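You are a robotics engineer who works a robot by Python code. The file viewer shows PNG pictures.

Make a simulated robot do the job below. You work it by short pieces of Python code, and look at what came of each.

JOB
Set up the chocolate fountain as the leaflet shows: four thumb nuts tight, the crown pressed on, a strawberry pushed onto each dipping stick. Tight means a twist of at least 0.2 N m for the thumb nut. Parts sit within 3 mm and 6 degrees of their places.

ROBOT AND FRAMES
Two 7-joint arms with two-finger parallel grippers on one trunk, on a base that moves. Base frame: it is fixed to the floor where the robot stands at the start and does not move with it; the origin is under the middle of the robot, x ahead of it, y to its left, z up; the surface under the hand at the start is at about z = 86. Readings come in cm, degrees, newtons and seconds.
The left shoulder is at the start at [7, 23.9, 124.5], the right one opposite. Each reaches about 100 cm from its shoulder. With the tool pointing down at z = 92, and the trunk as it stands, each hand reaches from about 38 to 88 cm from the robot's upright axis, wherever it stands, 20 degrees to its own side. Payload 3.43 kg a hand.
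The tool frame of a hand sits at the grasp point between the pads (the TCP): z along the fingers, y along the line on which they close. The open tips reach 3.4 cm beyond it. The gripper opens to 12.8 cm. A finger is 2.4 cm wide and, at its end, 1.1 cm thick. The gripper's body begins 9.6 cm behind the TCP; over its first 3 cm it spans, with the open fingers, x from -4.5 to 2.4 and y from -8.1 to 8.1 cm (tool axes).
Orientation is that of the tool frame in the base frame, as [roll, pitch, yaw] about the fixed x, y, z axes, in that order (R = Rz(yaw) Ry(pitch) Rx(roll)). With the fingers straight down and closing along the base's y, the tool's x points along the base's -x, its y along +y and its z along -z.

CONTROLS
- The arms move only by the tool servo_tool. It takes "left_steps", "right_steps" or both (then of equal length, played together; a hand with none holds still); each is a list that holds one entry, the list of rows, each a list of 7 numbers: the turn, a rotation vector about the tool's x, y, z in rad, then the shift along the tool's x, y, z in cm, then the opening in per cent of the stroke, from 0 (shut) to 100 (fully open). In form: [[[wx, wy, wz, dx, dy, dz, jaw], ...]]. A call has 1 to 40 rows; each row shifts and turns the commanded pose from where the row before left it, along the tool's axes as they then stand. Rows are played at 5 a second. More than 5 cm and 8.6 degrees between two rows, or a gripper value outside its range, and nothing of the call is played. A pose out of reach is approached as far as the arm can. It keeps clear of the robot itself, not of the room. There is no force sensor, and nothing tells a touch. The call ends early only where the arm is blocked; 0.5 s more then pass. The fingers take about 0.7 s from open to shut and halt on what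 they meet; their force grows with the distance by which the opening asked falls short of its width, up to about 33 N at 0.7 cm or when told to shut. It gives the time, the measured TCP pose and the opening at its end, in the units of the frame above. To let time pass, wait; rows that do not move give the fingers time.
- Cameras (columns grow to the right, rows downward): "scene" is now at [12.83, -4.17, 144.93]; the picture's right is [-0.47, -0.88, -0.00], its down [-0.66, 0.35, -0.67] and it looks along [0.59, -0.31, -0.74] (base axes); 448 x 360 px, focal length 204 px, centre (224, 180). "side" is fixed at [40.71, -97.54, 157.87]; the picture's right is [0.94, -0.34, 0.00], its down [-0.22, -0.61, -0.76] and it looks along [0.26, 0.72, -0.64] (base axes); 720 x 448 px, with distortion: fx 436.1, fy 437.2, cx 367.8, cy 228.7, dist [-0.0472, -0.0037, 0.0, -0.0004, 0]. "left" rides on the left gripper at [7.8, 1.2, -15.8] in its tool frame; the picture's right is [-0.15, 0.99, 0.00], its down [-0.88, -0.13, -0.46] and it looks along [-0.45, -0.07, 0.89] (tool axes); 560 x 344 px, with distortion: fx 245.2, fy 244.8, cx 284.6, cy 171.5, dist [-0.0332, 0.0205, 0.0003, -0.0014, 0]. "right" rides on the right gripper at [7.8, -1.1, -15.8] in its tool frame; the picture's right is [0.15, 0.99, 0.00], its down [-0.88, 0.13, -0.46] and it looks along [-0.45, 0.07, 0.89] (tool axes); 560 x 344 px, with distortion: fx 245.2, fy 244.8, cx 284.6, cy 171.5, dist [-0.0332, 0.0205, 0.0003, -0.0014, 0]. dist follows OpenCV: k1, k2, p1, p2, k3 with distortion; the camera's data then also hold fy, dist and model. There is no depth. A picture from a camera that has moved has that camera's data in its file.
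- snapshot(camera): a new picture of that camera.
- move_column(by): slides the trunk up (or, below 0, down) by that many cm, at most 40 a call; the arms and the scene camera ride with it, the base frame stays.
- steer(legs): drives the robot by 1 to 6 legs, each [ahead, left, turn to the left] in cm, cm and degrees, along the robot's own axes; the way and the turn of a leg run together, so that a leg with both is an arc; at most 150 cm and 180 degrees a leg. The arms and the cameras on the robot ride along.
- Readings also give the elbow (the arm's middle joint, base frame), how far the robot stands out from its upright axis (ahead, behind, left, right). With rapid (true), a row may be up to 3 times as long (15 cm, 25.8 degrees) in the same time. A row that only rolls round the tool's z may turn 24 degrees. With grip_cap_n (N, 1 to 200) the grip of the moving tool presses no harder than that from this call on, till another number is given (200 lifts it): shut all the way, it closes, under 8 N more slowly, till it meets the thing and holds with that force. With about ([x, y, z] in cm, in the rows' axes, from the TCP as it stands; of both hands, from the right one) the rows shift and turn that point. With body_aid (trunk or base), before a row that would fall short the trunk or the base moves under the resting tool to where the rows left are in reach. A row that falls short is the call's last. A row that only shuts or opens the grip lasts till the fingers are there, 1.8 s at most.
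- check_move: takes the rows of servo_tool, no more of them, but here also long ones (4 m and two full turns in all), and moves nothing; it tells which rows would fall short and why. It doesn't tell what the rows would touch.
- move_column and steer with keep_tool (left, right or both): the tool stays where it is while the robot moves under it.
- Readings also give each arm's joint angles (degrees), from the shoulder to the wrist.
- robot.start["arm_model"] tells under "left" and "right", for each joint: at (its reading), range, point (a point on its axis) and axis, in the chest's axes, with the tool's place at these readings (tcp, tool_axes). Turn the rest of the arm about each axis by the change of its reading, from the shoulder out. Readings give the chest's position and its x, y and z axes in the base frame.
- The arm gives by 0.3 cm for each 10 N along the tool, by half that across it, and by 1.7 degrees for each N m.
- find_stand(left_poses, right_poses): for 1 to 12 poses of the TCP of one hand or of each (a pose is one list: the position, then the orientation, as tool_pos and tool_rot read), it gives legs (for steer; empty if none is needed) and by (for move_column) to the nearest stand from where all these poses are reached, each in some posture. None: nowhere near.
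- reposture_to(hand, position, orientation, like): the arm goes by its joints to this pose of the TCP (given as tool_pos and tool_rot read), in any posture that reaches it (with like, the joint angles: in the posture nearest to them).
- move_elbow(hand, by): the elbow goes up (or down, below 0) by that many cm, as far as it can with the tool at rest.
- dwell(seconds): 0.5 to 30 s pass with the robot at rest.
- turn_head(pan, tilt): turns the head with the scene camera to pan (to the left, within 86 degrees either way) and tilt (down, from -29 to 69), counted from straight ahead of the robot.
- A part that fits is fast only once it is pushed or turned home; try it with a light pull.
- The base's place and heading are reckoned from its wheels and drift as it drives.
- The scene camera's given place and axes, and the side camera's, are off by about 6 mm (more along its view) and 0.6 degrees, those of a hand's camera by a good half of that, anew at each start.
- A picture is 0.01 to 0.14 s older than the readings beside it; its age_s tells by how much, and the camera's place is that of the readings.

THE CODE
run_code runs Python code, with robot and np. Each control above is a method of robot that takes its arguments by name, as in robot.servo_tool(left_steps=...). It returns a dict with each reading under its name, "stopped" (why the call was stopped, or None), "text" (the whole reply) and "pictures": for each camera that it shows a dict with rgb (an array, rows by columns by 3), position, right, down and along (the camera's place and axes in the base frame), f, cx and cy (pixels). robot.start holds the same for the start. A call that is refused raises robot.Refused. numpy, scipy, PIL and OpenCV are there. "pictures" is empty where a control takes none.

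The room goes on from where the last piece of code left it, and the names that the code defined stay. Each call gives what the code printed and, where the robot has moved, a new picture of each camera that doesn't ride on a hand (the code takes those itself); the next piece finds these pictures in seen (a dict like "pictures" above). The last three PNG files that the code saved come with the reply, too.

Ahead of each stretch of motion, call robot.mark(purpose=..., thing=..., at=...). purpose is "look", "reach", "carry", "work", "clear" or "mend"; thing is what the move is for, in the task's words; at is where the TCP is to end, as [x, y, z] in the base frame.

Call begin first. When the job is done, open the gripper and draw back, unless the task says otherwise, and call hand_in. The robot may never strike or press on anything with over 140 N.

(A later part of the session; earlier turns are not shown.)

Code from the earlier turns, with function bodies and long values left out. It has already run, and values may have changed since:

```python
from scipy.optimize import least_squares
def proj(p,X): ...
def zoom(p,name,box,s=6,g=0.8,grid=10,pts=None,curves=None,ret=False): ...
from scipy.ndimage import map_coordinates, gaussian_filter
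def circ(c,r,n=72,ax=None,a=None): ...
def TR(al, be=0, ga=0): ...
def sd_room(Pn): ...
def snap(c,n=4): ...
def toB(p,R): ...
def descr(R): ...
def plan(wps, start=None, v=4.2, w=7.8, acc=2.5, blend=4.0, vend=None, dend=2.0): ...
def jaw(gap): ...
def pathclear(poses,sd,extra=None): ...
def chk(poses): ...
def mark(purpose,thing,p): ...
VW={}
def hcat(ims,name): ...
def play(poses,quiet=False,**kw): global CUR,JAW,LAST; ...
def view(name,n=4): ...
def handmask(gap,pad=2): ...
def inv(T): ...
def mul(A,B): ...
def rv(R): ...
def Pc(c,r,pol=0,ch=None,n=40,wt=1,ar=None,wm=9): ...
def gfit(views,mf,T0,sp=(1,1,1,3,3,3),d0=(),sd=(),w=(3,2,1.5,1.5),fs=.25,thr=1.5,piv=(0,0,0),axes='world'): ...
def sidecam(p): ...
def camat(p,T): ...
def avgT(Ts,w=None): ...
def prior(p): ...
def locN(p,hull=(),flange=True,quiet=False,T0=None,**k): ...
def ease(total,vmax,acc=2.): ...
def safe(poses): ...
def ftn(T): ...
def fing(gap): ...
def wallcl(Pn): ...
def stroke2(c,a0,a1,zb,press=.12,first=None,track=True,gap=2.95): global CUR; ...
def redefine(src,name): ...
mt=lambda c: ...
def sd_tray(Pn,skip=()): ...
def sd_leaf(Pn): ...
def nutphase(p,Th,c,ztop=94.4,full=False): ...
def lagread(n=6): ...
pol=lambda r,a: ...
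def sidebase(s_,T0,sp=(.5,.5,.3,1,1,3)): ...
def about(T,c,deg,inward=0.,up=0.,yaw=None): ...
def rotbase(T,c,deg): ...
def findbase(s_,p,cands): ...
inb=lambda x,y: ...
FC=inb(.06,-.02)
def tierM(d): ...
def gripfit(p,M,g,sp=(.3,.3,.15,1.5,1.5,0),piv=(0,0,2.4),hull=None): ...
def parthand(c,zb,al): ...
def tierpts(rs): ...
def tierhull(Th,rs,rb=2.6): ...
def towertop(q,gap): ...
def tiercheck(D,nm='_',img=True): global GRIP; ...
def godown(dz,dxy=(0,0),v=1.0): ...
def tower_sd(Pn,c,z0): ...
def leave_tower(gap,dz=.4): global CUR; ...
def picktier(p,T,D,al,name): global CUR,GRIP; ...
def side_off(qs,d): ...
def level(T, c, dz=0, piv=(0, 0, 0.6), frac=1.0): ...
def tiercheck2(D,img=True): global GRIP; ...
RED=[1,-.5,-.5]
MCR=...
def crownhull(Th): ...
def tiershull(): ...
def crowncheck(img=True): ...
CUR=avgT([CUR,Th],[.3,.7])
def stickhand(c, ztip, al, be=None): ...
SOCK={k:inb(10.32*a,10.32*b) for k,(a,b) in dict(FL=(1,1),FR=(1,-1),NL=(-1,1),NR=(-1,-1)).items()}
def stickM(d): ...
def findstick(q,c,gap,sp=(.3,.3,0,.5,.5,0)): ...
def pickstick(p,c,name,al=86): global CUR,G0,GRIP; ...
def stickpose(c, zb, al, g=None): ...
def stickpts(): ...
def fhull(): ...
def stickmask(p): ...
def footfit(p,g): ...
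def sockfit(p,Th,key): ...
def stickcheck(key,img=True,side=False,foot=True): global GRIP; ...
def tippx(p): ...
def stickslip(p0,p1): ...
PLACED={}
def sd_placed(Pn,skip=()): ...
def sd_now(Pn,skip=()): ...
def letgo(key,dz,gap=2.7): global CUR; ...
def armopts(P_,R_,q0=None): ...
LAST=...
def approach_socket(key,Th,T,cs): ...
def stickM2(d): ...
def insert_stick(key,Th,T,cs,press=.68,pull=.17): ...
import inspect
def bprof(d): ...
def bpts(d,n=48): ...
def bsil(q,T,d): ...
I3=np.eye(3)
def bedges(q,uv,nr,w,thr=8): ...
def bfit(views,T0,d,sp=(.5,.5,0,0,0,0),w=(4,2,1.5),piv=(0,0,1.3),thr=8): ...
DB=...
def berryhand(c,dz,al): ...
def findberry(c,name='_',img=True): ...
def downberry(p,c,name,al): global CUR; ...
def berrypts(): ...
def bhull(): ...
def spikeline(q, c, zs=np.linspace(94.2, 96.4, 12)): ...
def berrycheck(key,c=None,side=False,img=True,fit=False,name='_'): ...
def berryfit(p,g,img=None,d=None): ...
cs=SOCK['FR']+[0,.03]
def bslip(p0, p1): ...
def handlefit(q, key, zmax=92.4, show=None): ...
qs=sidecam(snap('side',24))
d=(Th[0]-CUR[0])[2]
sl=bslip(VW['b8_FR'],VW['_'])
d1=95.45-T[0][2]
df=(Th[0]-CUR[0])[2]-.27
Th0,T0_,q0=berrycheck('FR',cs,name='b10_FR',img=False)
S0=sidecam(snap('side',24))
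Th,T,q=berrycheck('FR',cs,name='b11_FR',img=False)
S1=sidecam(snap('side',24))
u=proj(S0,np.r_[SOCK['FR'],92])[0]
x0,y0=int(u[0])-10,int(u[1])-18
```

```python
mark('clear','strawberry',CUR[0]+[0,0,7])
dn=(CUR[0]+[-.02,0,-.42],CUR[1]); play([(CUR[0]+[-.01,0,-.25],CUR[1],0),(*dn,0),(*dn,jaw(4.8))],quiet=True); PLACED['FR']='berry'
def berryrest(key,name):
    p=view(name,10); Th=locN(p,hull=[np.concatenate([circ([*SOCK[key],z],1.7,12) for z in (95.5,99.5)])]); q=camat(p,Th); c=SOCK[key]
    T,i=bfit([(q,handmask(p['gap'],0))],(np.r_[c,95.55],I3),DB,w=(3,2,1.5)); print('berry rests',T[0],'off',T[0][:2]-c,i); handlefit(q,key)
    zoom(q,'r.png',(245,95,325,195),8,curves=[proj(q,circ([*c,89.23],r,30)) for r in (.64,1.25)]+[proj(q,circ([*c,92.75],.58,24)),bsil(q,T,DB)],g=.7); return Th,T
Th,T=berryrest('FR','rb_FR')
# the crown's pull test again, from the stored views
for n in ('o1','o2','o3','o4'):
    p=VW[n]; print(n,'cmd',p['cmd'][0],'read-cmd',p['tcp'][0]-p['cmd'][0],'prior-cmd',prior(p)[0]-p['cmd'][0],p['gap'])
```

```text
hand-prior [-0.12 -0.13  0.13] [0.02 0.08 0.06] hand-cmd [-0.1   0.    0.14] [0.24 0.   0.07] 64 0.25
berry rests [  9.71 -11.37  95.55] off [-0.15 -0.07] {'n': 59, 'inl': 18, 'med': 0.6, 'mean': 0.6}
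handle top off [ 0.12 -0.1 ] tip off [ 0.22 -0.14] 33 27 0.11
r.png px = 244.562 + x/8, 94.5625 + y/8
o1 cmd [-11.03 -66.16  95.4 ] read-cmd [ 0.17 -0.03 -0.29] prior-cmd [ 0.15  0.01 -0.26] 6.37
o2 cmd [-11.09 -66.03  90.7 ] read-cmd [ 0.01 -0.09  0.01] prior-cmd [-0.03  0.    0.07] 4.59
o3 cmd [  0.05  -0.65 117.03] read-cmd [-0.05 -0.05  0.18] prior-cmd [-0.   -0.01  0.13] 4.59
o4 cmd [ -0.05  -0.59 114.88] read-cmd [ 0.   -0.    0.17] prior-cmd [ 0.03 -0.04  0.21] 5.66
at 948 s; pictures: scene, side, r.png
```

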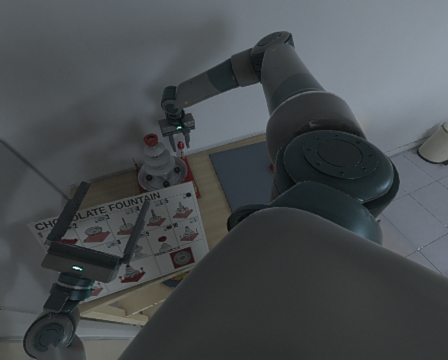

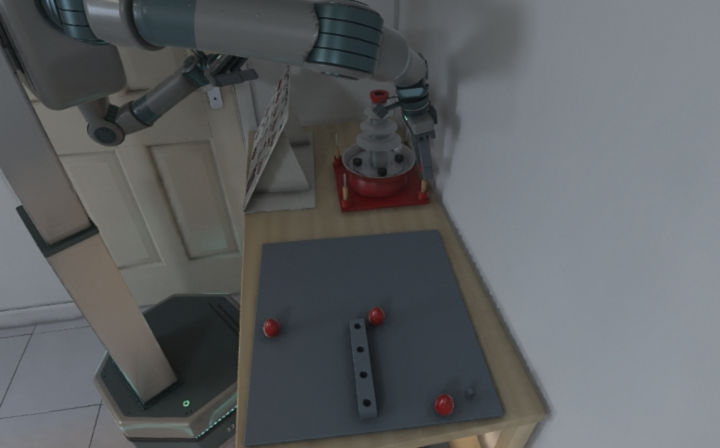

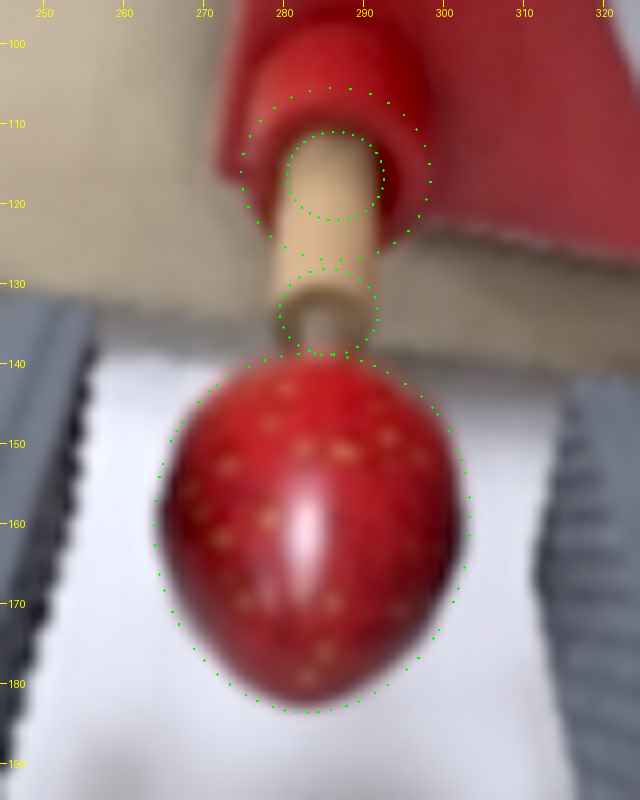

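```python
p=VW['o4']; print(descr(p['cmd'][1]),p['cmd'][0],p['rd'].get('right_joint angles'),p['rd'].get('right_elbow'))
print(descr(CUR[1]),CUR[0],LAST['right_joint angles'])
hcat([zoom(VW[n],'',(225,90,345,220),5,g=.7,ret=True) for n in ('o3','o4')],'r.png')
qs=sidecam(snap('side',24)); u=proj(qs,np.r_[FC,111.5])[0]; zoom(qs,'s.png',(u[0]-22,u[1]-16,u[0]+22,u[1]+28),16,grid=0,curves=[proj(qs,circ([*FC,112.7],2.45,30)),proj(qs,circ([*FC,110.5],2.1,30))])
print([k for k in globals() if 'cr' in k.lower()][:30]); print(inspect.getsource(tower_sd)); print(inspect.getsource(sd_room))
```

```text
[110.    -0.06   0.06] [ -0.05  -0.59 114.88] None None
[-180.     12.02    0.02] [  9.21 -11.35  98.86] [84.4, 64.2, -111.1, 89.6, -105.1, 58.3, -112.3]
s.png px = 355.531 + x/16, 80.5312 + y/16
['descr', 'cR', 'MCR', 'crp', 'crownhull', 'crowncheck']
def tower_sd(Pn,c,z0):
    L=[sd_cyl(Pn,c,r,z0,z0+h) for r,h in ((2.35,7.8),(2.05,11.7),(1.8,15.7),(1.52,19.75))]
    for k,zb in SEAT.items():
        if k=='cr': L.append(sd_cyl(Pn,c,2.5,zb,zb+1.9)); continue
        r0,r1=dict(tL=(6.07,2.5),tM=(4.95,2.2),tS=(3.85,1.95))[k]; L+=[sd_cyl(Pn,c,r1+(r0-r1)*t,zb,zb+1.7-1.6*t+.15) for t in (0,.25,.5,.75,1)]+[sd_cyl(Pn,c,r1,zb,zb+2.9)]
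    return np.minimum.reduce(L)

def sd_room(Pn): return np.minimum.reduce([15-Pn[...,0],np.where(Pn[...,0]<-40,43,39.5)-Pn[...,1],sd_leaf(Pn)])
at 948 s; pictures: r.png, s.png
```

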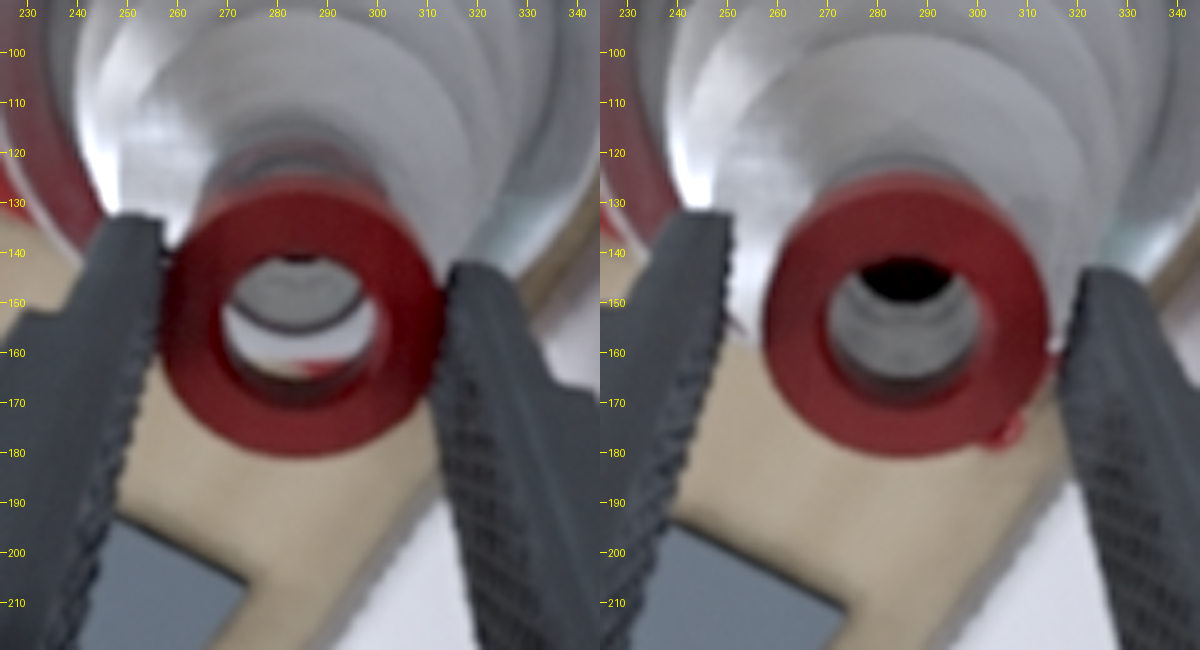

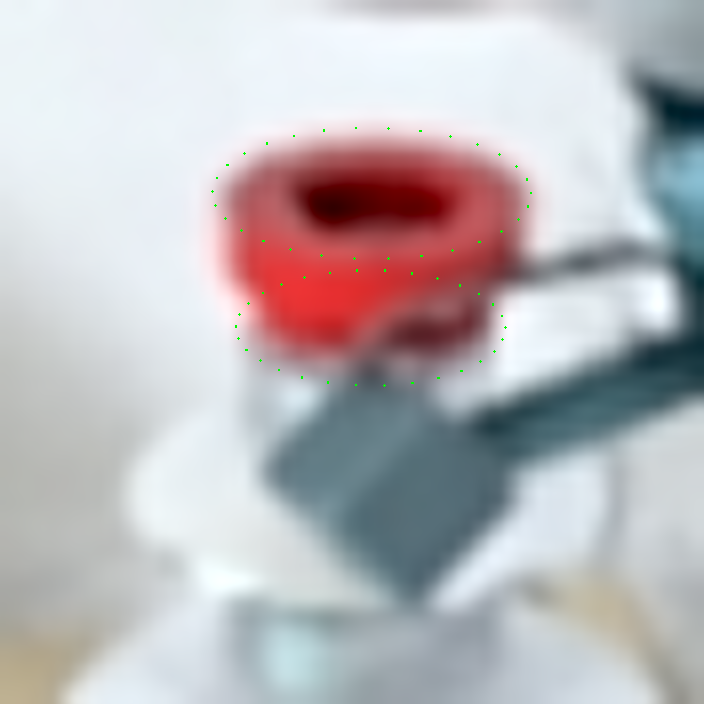

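```python
Rc=TR(140,0); Gc=np.r_[FC,114.75]
wps=[(CUR[0]+[0,0,7],CUR[1],jaw(4.9),2),(np.array([7.5,-9.5,117.5]),TR(170,8),jaw(6),5),(Gc+[0,0,4.6],Rc,jaw(6.6),2.5),(Gc+[0,0,2.4],Rc,jaw(6.6))]
ps=plan(wps,v=3.6); cl=pathclear(ps,sd_now); print(len(ps),cl); chk(ps)
```

```text
12 [0.7 0.7 2.1 3.6 3.7 4.1 4.8 3.4 2.9 3.3 2.2 1.5]
12 rows: every row is in reach
at 948 s; pictures: scene, side
```

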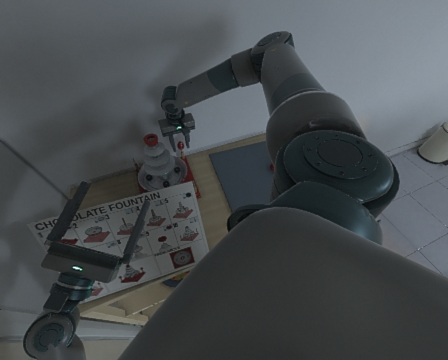

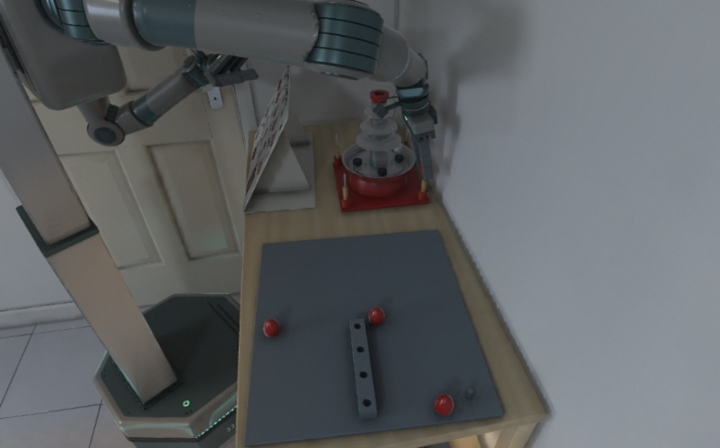

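```python
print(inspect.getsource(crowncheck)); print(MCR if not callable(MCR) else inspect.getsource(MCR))
mark('reach','crown',Gc); play(ps)
p=view('cr1',8); q=camat(p,prior(p))
Tc,_,i=gfit([(q,handmask(p['gap'],1))],lambda d:[Pc((0,0,0),2.33,1,RED,40,1,('far',110),wm=4),Pc((0,0,0),1.2,0,None,30,1,('near',60),wm=2)],(np.r_[FC,112.65],I3),sp=(.4,.4,.001,0,0,0),w=(4,2,1.5)); print(Tc[0],i)
zoom(q,'r.png',(225,80,345,200),6,g=.7,curves=[proj(q,circ(Tc[0],r,40)) for r in (2.33,1.2)])
qs=sidecam(snap('side',24)); QS1=qs; c=SOCK['FR']; u=proj(qs,np.r_[c,94])[0]; x0,y0=int(u[0])-15,int(u[1])-26
zoom(qs,'s.png',(x0,y0,x0+30,y0+48),18,grid=0,curves=[proj(qs,circ([*c,89.23],1.25,20)),proj(qs,circ([*c,92.75],.58,12)),bsil(qs,(np.r_[c,95.3],I3),DB)])
```

```text
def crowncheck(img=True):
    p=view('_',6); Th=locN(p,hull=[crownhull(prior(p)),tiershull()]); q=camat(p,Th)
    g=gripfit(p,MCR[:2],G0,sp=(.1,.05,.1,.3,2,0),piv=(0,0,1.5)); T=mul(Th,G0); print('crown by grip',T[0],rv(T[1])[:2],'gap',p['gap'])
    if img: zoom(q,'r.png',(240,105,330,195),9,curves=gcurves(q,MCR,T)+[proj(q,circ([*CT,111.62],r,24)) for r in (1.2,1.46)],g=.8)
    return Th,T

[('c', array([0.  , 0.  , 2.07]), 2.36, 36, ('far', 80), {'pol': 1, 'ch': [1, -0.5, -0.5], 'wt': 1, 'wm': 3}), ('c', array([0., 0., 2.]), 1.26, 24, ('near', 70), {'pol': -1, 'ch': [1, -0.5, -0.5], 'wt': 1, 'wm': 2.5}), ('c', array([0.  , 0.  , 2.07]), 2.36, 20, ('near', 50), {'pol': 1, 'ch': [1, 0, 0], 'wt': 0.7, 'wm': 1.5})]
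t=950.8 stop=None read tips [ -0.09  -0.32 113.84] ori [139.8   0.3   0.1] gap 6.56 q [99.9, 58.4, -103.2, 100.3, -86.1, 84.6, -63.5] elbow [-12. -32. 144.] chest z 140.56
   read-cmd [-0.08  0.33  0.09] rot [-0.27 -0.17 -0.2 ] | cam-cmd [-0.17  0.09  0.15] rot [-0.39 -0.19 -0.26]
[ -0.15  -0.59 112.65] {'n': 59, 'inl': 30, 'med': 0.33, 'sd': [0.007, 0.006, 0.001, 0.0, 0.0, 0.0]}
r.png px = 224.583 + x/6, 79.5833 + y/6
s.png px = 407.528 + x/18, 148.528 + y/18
at 951 s; pictures: scene, side, r.png, s.png
```

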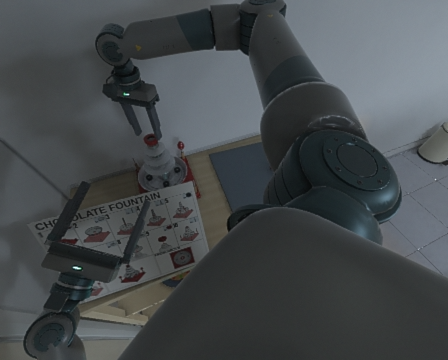

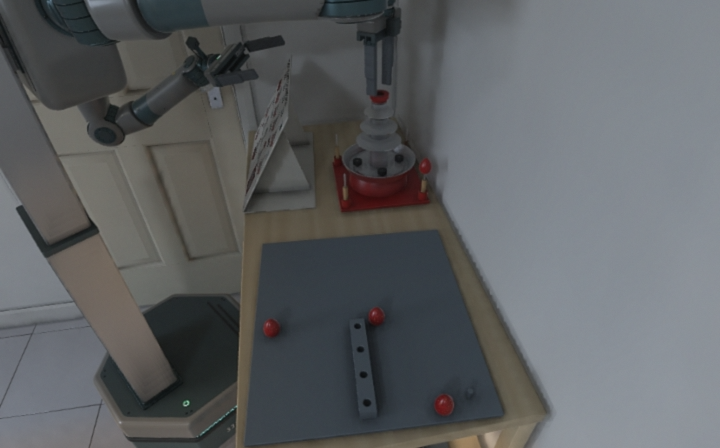

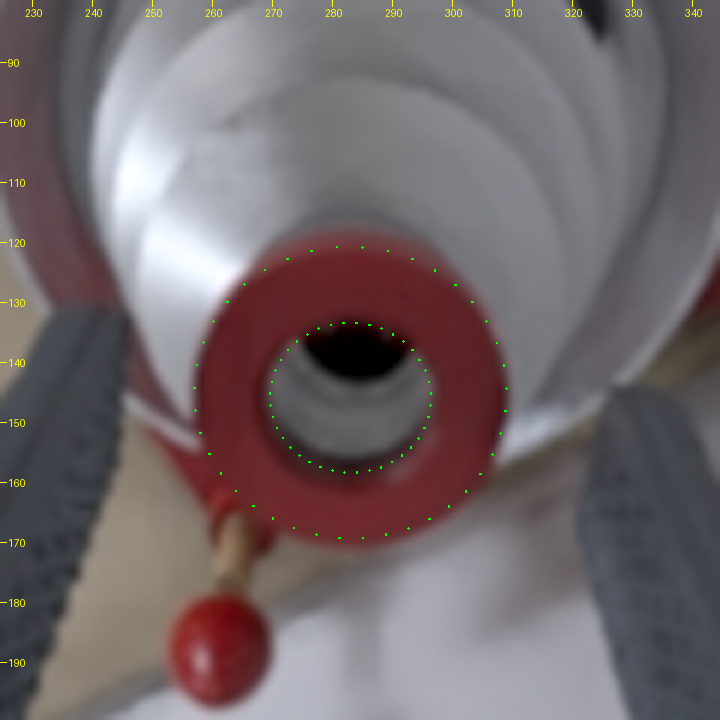

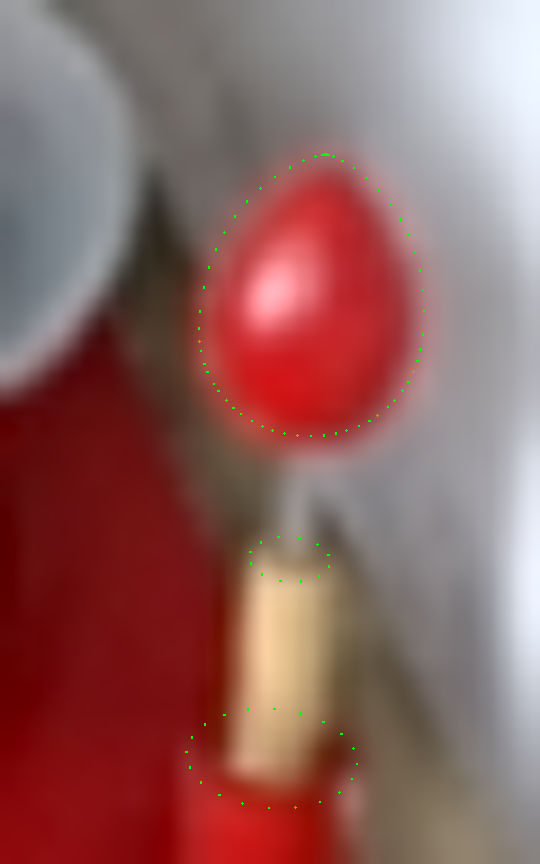

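```python
T0=prior(p); CUR=(CUR[0]*.15+T0[0]*.85,avgT([CUR,T0])[1]); Gc=np.r_[Tc[0][:2]+[.03,-.03],114.7]
play(safe(plan([(Gc,Rc,jaw(5.9))],v=1.2,acc=2)),quiet=True)
p=view('_',6); q=camat(p,prior(p)); CM=[Pc((0,0,0),2.38,1,RED,40,1,('far',75),wm=3),Pc((0,0,0),2.38,1,[1,0,0],20,.7,('near',50),wm=2),Pc((0,0,0),1.26,-1,RED,24,1,('near',70),wm=2.5)]
Tc,_,i=gfit([(q,handmask(p['gap'],1))],lambda d:CM,Tc,sp=(.3,.3,.001,0,0,0),w=(3,2,1.5)); g=mul(inv(prior(p)),Tc); print('crown in tool',g[0],i['n'],i['inl'])
assert abs(g[0][1])<.3 and abs(g[0][0])<.5
dn=(CUR[0]+CUR[1][:,1]*g[0][1],CUR[1]); mark('work','crown',dn[0]+[0,0,.8])
play([(*dn,jaw(5.6)),(*dn,0)],grip_cap_n=6); pa=view('cr2',10); SA=sidecam(snap('side',24))
play([(CUR[0]+[0,0,z],CUR[1],0) for z in (.1,.3,.55,.75,.8)]); pb=view('cr3',10); SB=sidecam(snap('side',24))
print('hand rose',prior(pb)[0]-prior(pa)[0])
hcat([zoom(p_,'',(245,110,325,195),8,g=.7,ret=True) for p_ in (pa,pb)],'r.png')
u=proj(SA,np.r_[FC,111.5])[0]; hcat([zoom(s_,'',(u[0]-17,u[1]-20,u[0]+17,u[1]+22),18,grid=0,ret=True,curves=[proj(SA,circ([*FC,110.7],2.0,30))]) for s_ in (SA,SB)],'s.png')
```

```text
crown in tool [ 0.03 -0.01  2.03] 56 50
t=953.9 stop=None read tips [  0.04  -0.55 111.19] ori [139.8  -0.1   0. ] gap 4.62 q [97.2, 58.7, -103.5, 100.2, -87.7, 82.0, -63.9] elbow [-12. -32. 143.] chest z 140.56
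   read-cmd [ 0.16  0.08 -0.11] rot [ 0.06  0.08 -0.2 ] | cam-cmd [ 0.16 -0.06 -0.05] rot [ 0.06  0.01 -0.17]
t=955.4 stop=None read tips [  0.11  -0.55 111.96] ori [139.8  -0.2   0. ] gap 4.62 q [97.8, 58.8, -103.0, 100.1, -87.1, 82.9, -64.1] elbow [-12. -32. 143.] chest z 140.51
   read-cmd [ 0.24  0.07 -0.14] rot [ 0.13  0.15 -0.2 ] | cam-cmd [ 0.11 -0.03 -0.07] rot [ 0.23  0.12 -0.16]
hand rose [0.01 0.01 0.77]
at 955 s; pictures: scene, side, r.png, s.png
```

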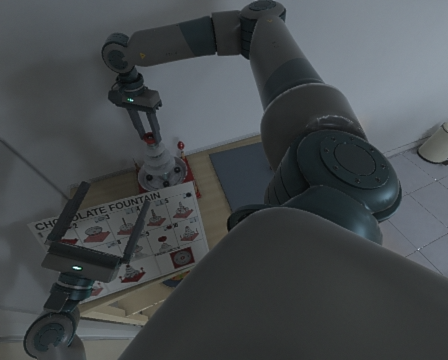

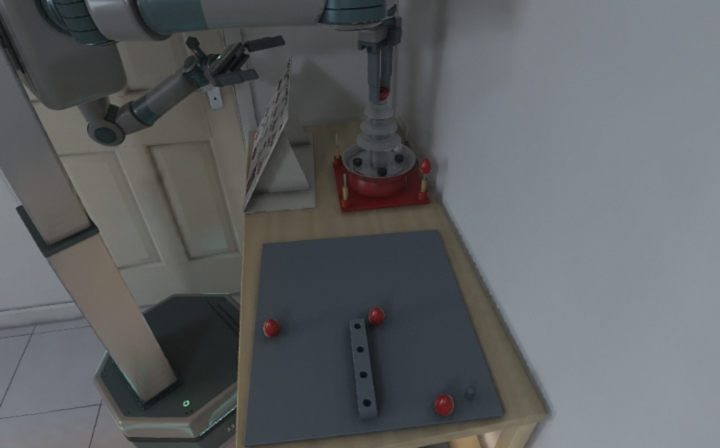

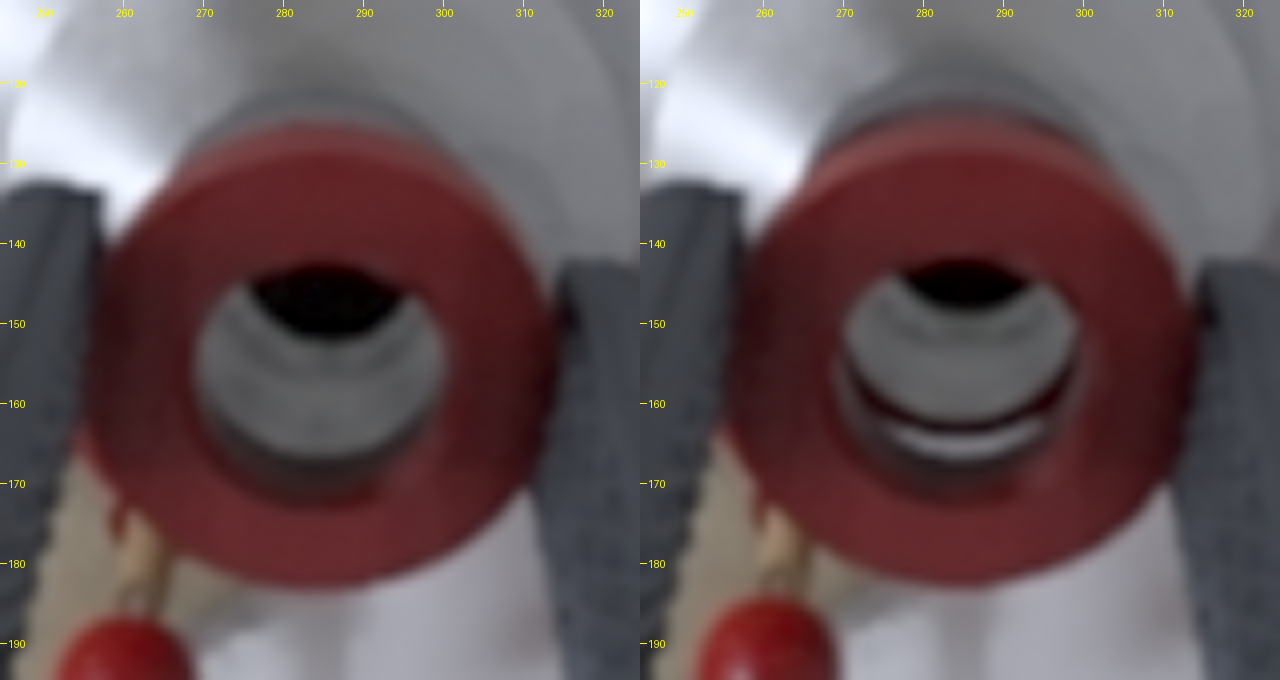

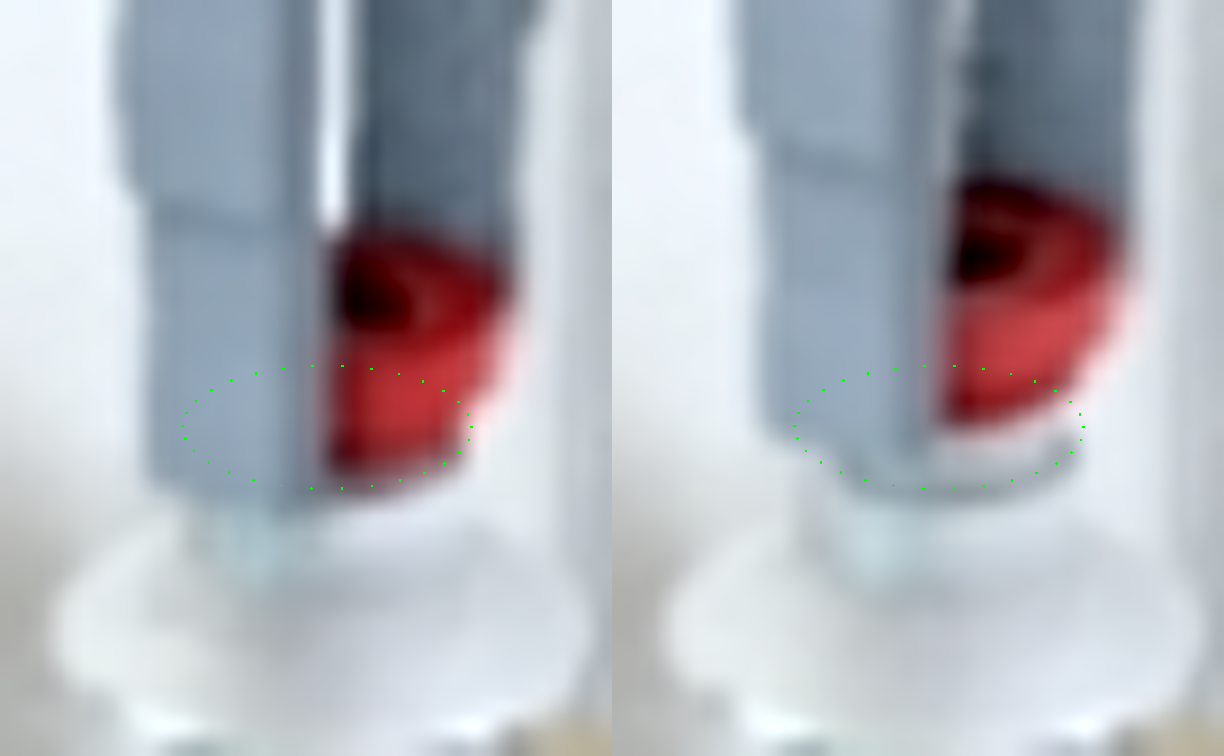

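```python
def shift2(a,b,box,ch=None,m=6):
    x0,y0,x1,y1=[int(v) for v in box]; f=lambda p:(lambda z:(gaussian_filter(z,.6)).astype(np.float32))(p['rgb']@np.array(ch if ch is not None else [.33,.33,.33]))
    A,B=f(a),f(b); Y,X=np.mgrid[y0:y1,x0:x1].astype(float); Aa=A[y0:y1,x0:x1]; Aa=(Aa-Aa.mean())/Aa.std()
    def res(s):
        Bb=map_coordinates(B,[Y+s[1],X+s[0]],order=3); return ((Bb-Bb.mean())/Bb.std()-Aa).ravel()
    c=min(((i,j) for i in range(-2,3) for j in range(-m,m+1)),key=lambda s:(res(s)**2).sum()); s=least_squares(res,np.array(c)+.01,diff_step=None); return s.x.round(2)
def crstate(n):
    p=view(n,10); s=sidecam(snap('side',20)); T0=prior(p)
    print(n,'hand z-cr2',round((T0[0]-prior(VW['cr2'])[0])[2],2),'hand-cmd',T0[0]-CUR[0],'gap',p['gap'],'crown px',shift2(VW['cr2'],p,(272,174,298,190)),shift2(VW['cr2'],p,(272,121,298,136),RED),'tower px',shift2(VW['cr2'],p,(279,147,293,158)),'side crown',shift2(SA,s,(380,88,389,107),RED)); return p,s
crstate('cr3')
mark('mend','crown',CUR[0]+[0,0,1.0]); z0=CUR[0][2]-.8
play([(CUR[0]+[0,0,z],CUR[1],0) for z in (.1,.5,.9,1.0)],quiet=True,grip_cap_n=200); p,s=crstate('cr4')
hcat([zoom(p_,'',(245,110,325,195),8,g=.7,ret=True) for p_ in (VW['cr3'],p)],'r.png'); u=proj(SA,np.r_[FC,111.5])[0]; zoom(s,'s.png',(u[0]-17,u[1]-20,u[0]+17,u[1]+22),18,grid=5)
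```

```text
cr3 hand z-cr2 0.77 hand-cmd [ 0.17  0.02 -0.11] gap 4.62 crown px [ 0.07 -0.54] [-0.07 -0.87] tower px [-0.36 -3.62] side crown [-0.01 -2.51]
cr4 hand z-cr2 1.93 hand-cmd [ 0.09 -0.11  0.05] gap 4.58 crown px [ 0.39 -0.71] [-2.81  0.44] tower px [ 0.12 -6.59] side crown [-0.15 -6.61]
s.png px = 360.528 + x/18, 76.5278 + y/18
at 956 s; pictures: scene, side, r.png, s.png
```

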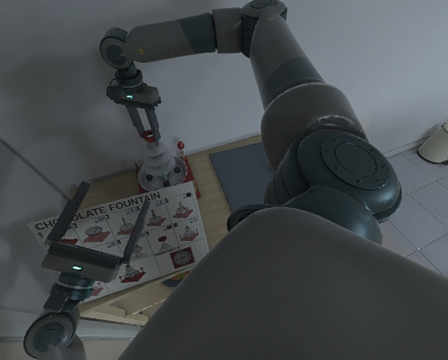

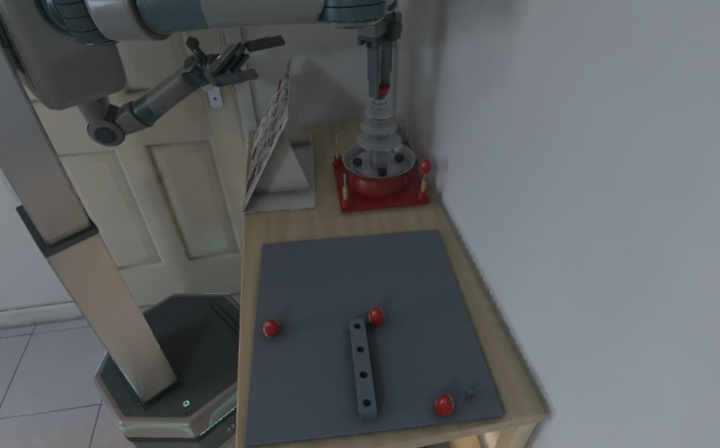

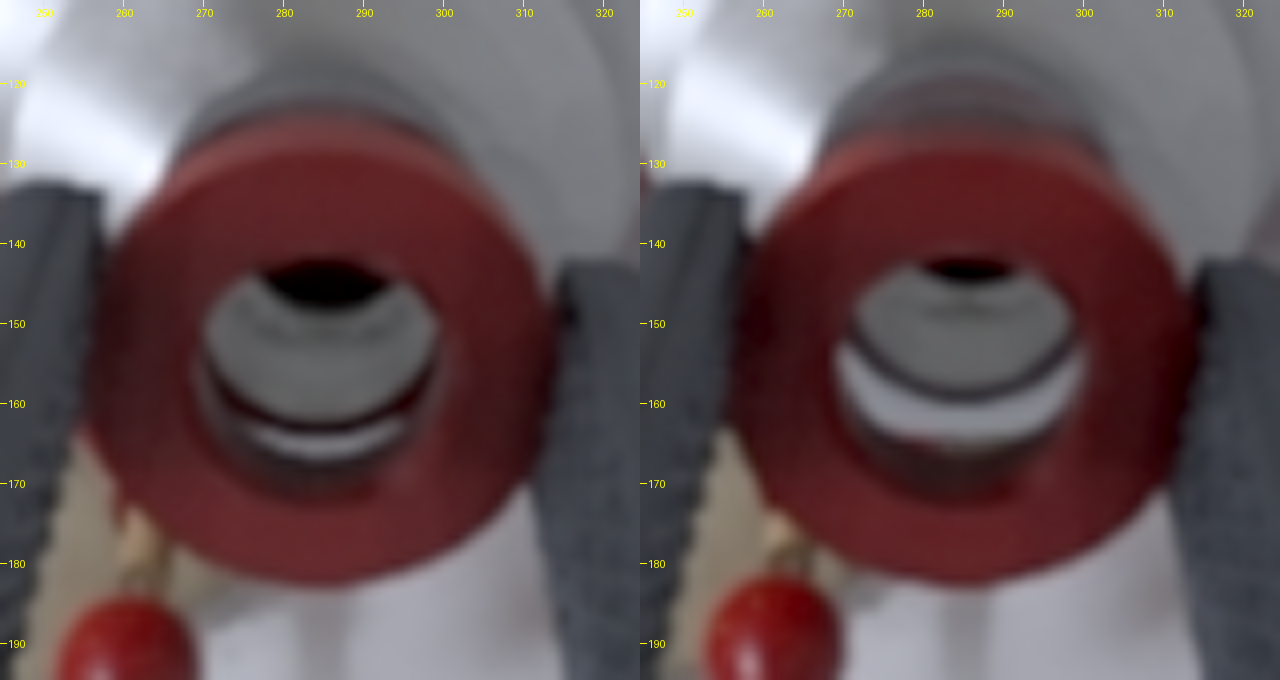

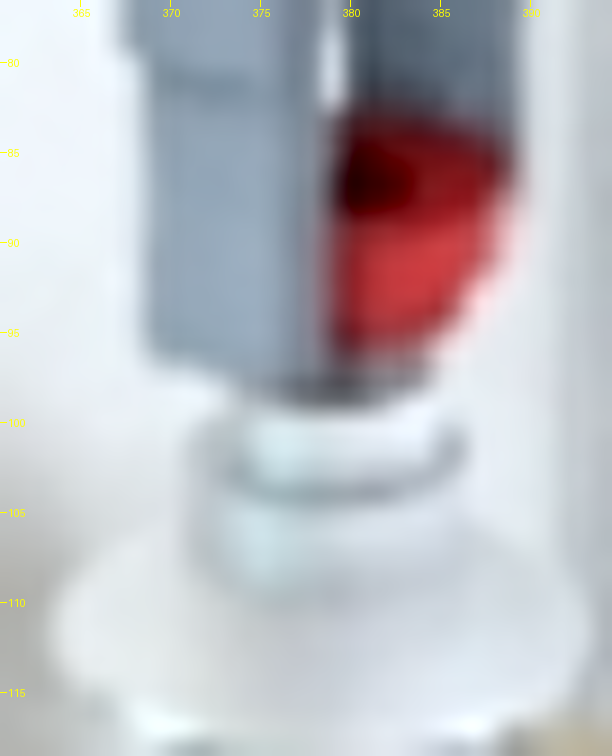

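```python
def crstate(n):
    p=view(n,10); s=sidecam(snap('side',20)); T0=prior(p); p['side']=s
    print(n,'hand-cr2',T0[0]-prior(VW['cr2'])[0],'hand-cmd z',round((T0[0]-CUR[0])[2],2),'tilt',rv(T0[1]@Rc.T),'gap',p['gap'],'crown px',shift2(VW['cr2'],p,(272,176,298,188),RED),'tower px',shift2(VW['cr2'],p,(279,147,293,158)),'side crown',shift2(SA,s,(380,86,389,107),RED)); return p,s
zs=CUR[0][2]-1.8
mark('work','crown',np.r_[CUR[0][:2],zs])
godown(-1.15,(.04,.06),v=.45); p,s=crstate('cr5')
assert (prior(p)[0]-CUR[0])[2]<.25
godown(-.95,v=.4); p,s=crstate('cr6')
godown(-.3,v=.3); p,s=crstate('cr7')
godown(-.3,v=.3); p,s=crstate('cr8')
hcat([zoom(VW[n],'',(255,115,315,190),6,g=.7,ret=True) for n in ('cr2','cr6','cr7','cr8')],'r.png')
hcat([zoom(s_,'',(368,84,394,114),13,grid=5,ret=True) for s_ in (SA,VW['cr6']['side'],VW['cr7']['side'],VW['cr8']['side'])],'s.png')
```

```text
cr5 hand-cr2 [-0.1  -0.12  0.66] hand-cmd z -0.07 tilt [ 0.2   0.23 -0.14] gap 4.58 crown px [ 0.25 -0.42] tower px [-0.35 -3.27] side crown [-0.16 -2.54]
cr6 hand-cr2 [-0.02 -0.05  0.09] hand-cmd z 0.31 tilt [ 0.15  0.19 -0.22] gap 4.58 crown px [-0.09 -0.37] tower px [-0.08 -0.3 ] side crown [-0.13 -0.03]
cr7 hand-cr2 [-0.02 -0.05  0.09] hand-cmd z 0.61 tilt [ 0.16  0.18 -0.2 ] gap 4.58 crown px [-0.07 -0.37] tower px [ 0.09 -0.2 ] side crown [-0.09  0.03]
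cr8 hand-cr2 [-0.01 -0.05  0.09] hand-cmd z 0.91 tilt [ 0.15  0.18 -0.2 ] gap 4.58 crown px [-0.15 -0.35] tower px [ 0.07 -0.2 ] side crown [-0.08  0.04]
at 961 s; pictures: scene, side, r.png, s.png
```

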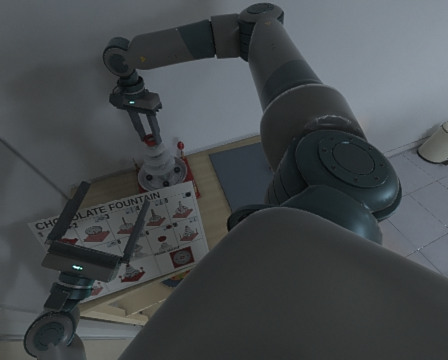

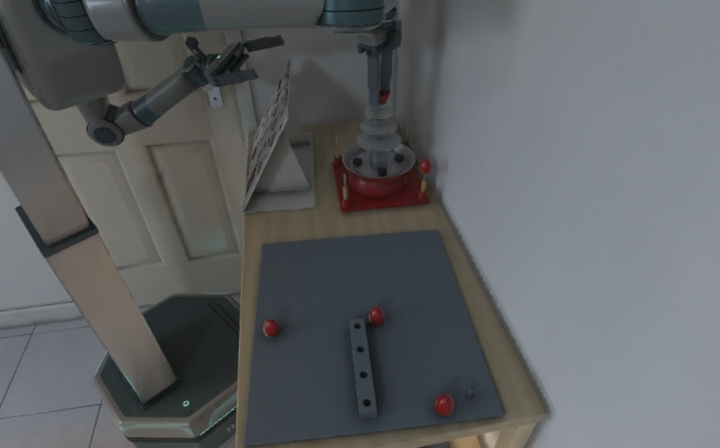

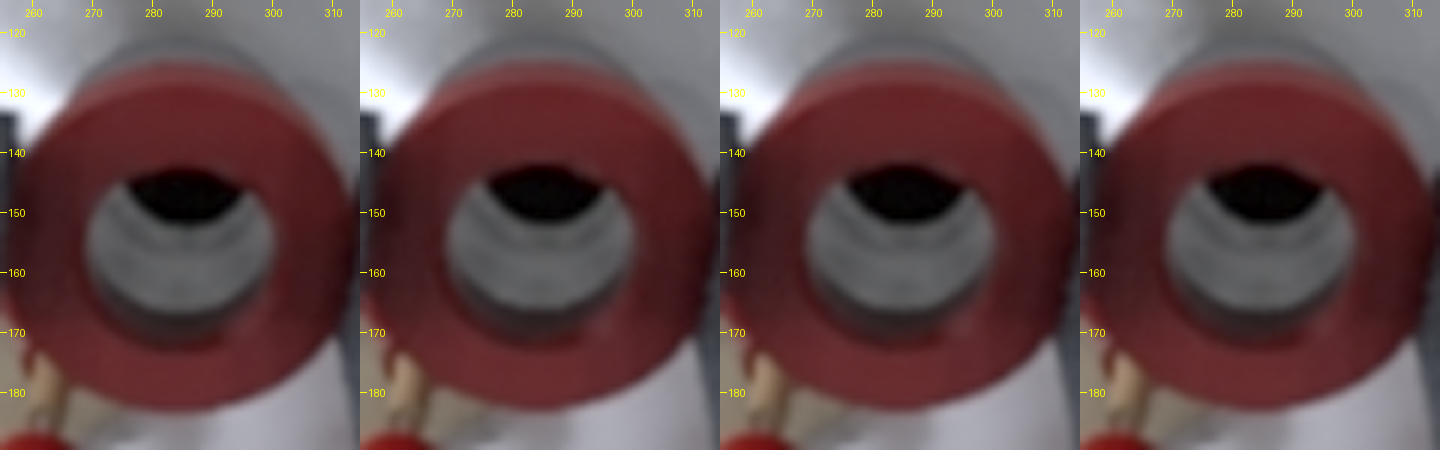

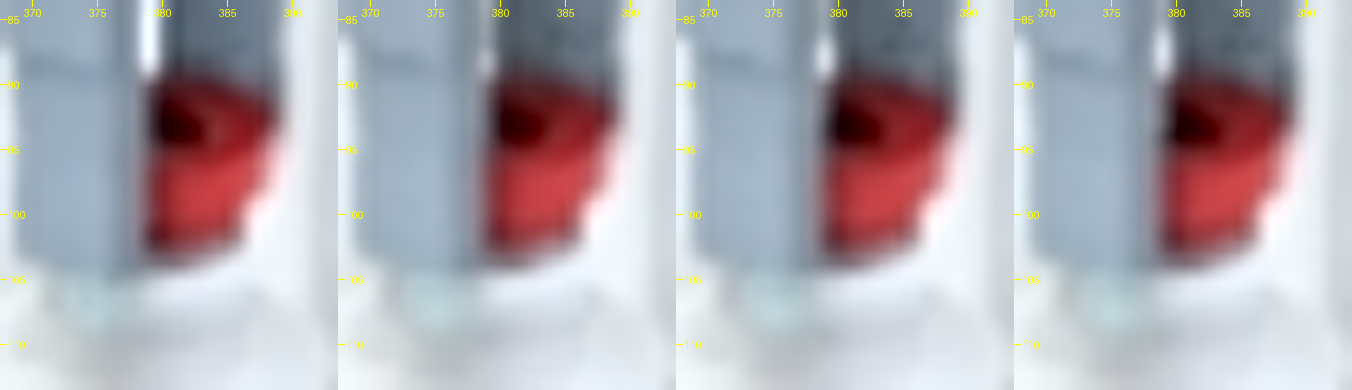

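```python
play([(CUR[0]+[0,0,z],CUR[1],0) for z in (-.15,-.2,0,.4,.78,.93)],quiet=True); p,s=crstate('cr9')
play([(CUR[0]+[0,0,z],CUR[1],0) for z in (.0,.06,.18,.32,.44,.5)],quiet=True,grip_cap_n=2); p,s=crstate('cr10')
hcat([zoom(VW[n],'',(255,115,315,190),8,g=.7,ret=True) for n in ('cr9','cr10')],'r.png')
hcat([zoom(VW[n]['side'],'',(366,84,394,114),18,grid=5,ret=True) for n in ('cr9','cr10')],'s.png')
```

```text
cr9 hand-cr2 [-0.02 -0.05  0.09] hand-cmd z -0.02 tilt [ 0.14  0.22 -0.12] gap 4.58 crown px [-0.19 -0.34] tower px [ 0.08 -0.19] side crown [-0.03 -0.01]
cr10 hand-cr2 [ 0.13 -0.03  0.6 ] hand-cmd z -0.01 tilt [0.04 0.01 0.  ] gap 4.67 crown px [ 0.02 -3.32] tower px [-0.43 -3.59] side crown [-0.02 -0.95]
at 964 s; pictures: scene, side, r.png, s.png
```

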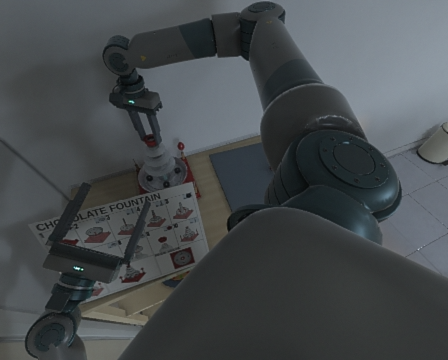

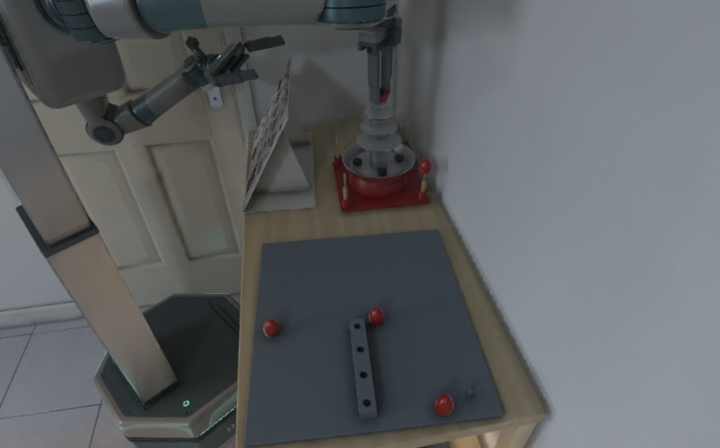

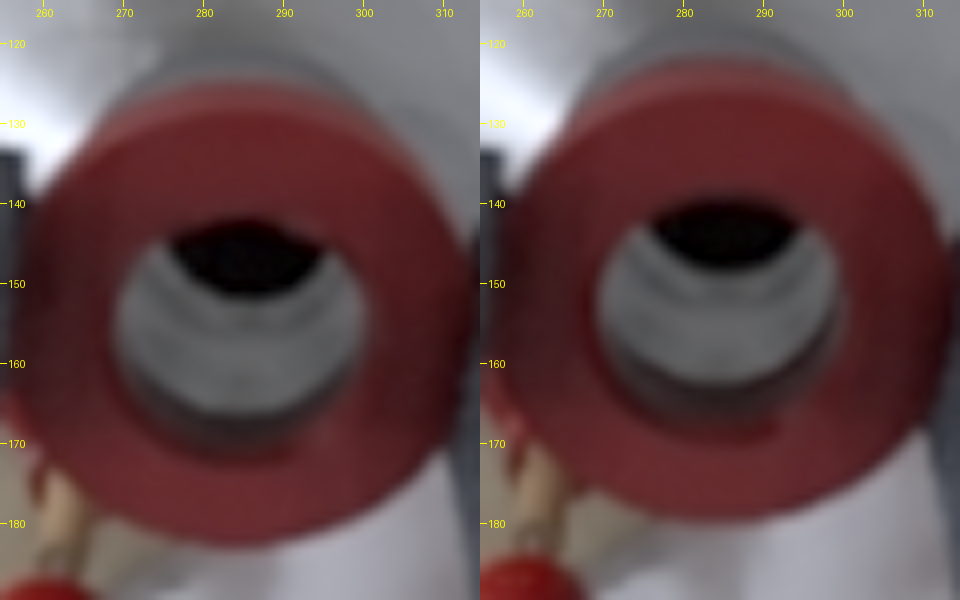

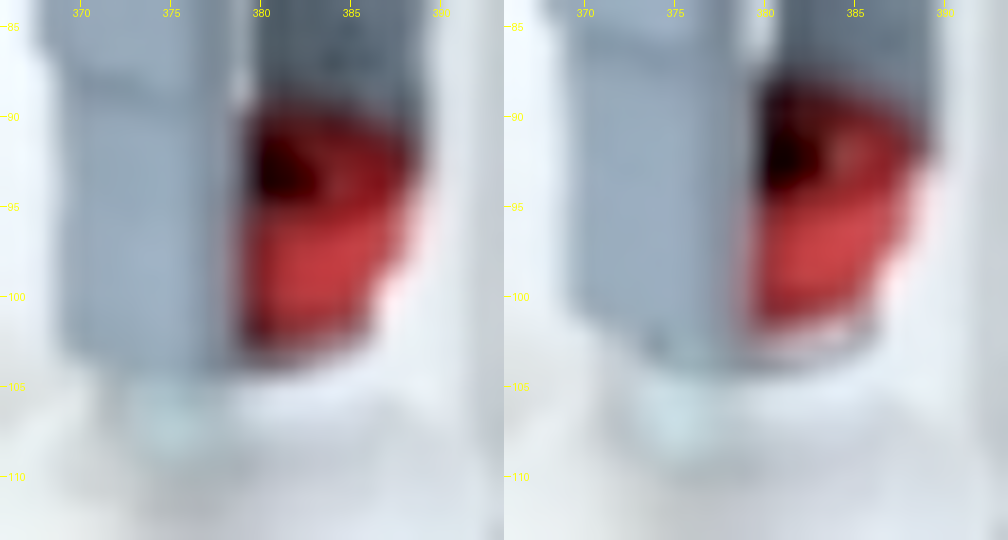

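```python
play([(CUR[0]+[0,0,z],CUR[1],0) for z in (.1,.22,.3)],quiet=True); p,s=crstate('cr11')
hcat([zoom(VW[n],'',(255,115,315,190),7,g=.7,ret=True) for n in ('cr9','cr10','cr11')],'r.png')
hcat([zoom(VW[n]['side'],'',(366,84,394,114),16,grid=5,ret=True) for n in ('cr9','cr10','cr11')],'s.png')
pc_=snap('scene',16); u=proj(pc_,toB(np.r_[FC,111.5],I3)[0])[0] if False else None; zoom(pc_,'t.png',(135,120,170,155),18,grid=5)
```

```text
cr11 hand-cr2 [0.02 0.04 0.89] hand-cmd z -0.02 tilt [ 0.03 -0.05  0.04] gap 4.63 crown px [-0.07 -3.25] tower px [-0.45 -3.99] side crown [-0.18 -1.5 ]
t.png px = 134.528 + x/18, 119.528 + y/18
at 964 s; pictures: scene, side, r.png, s.png, t.png
```

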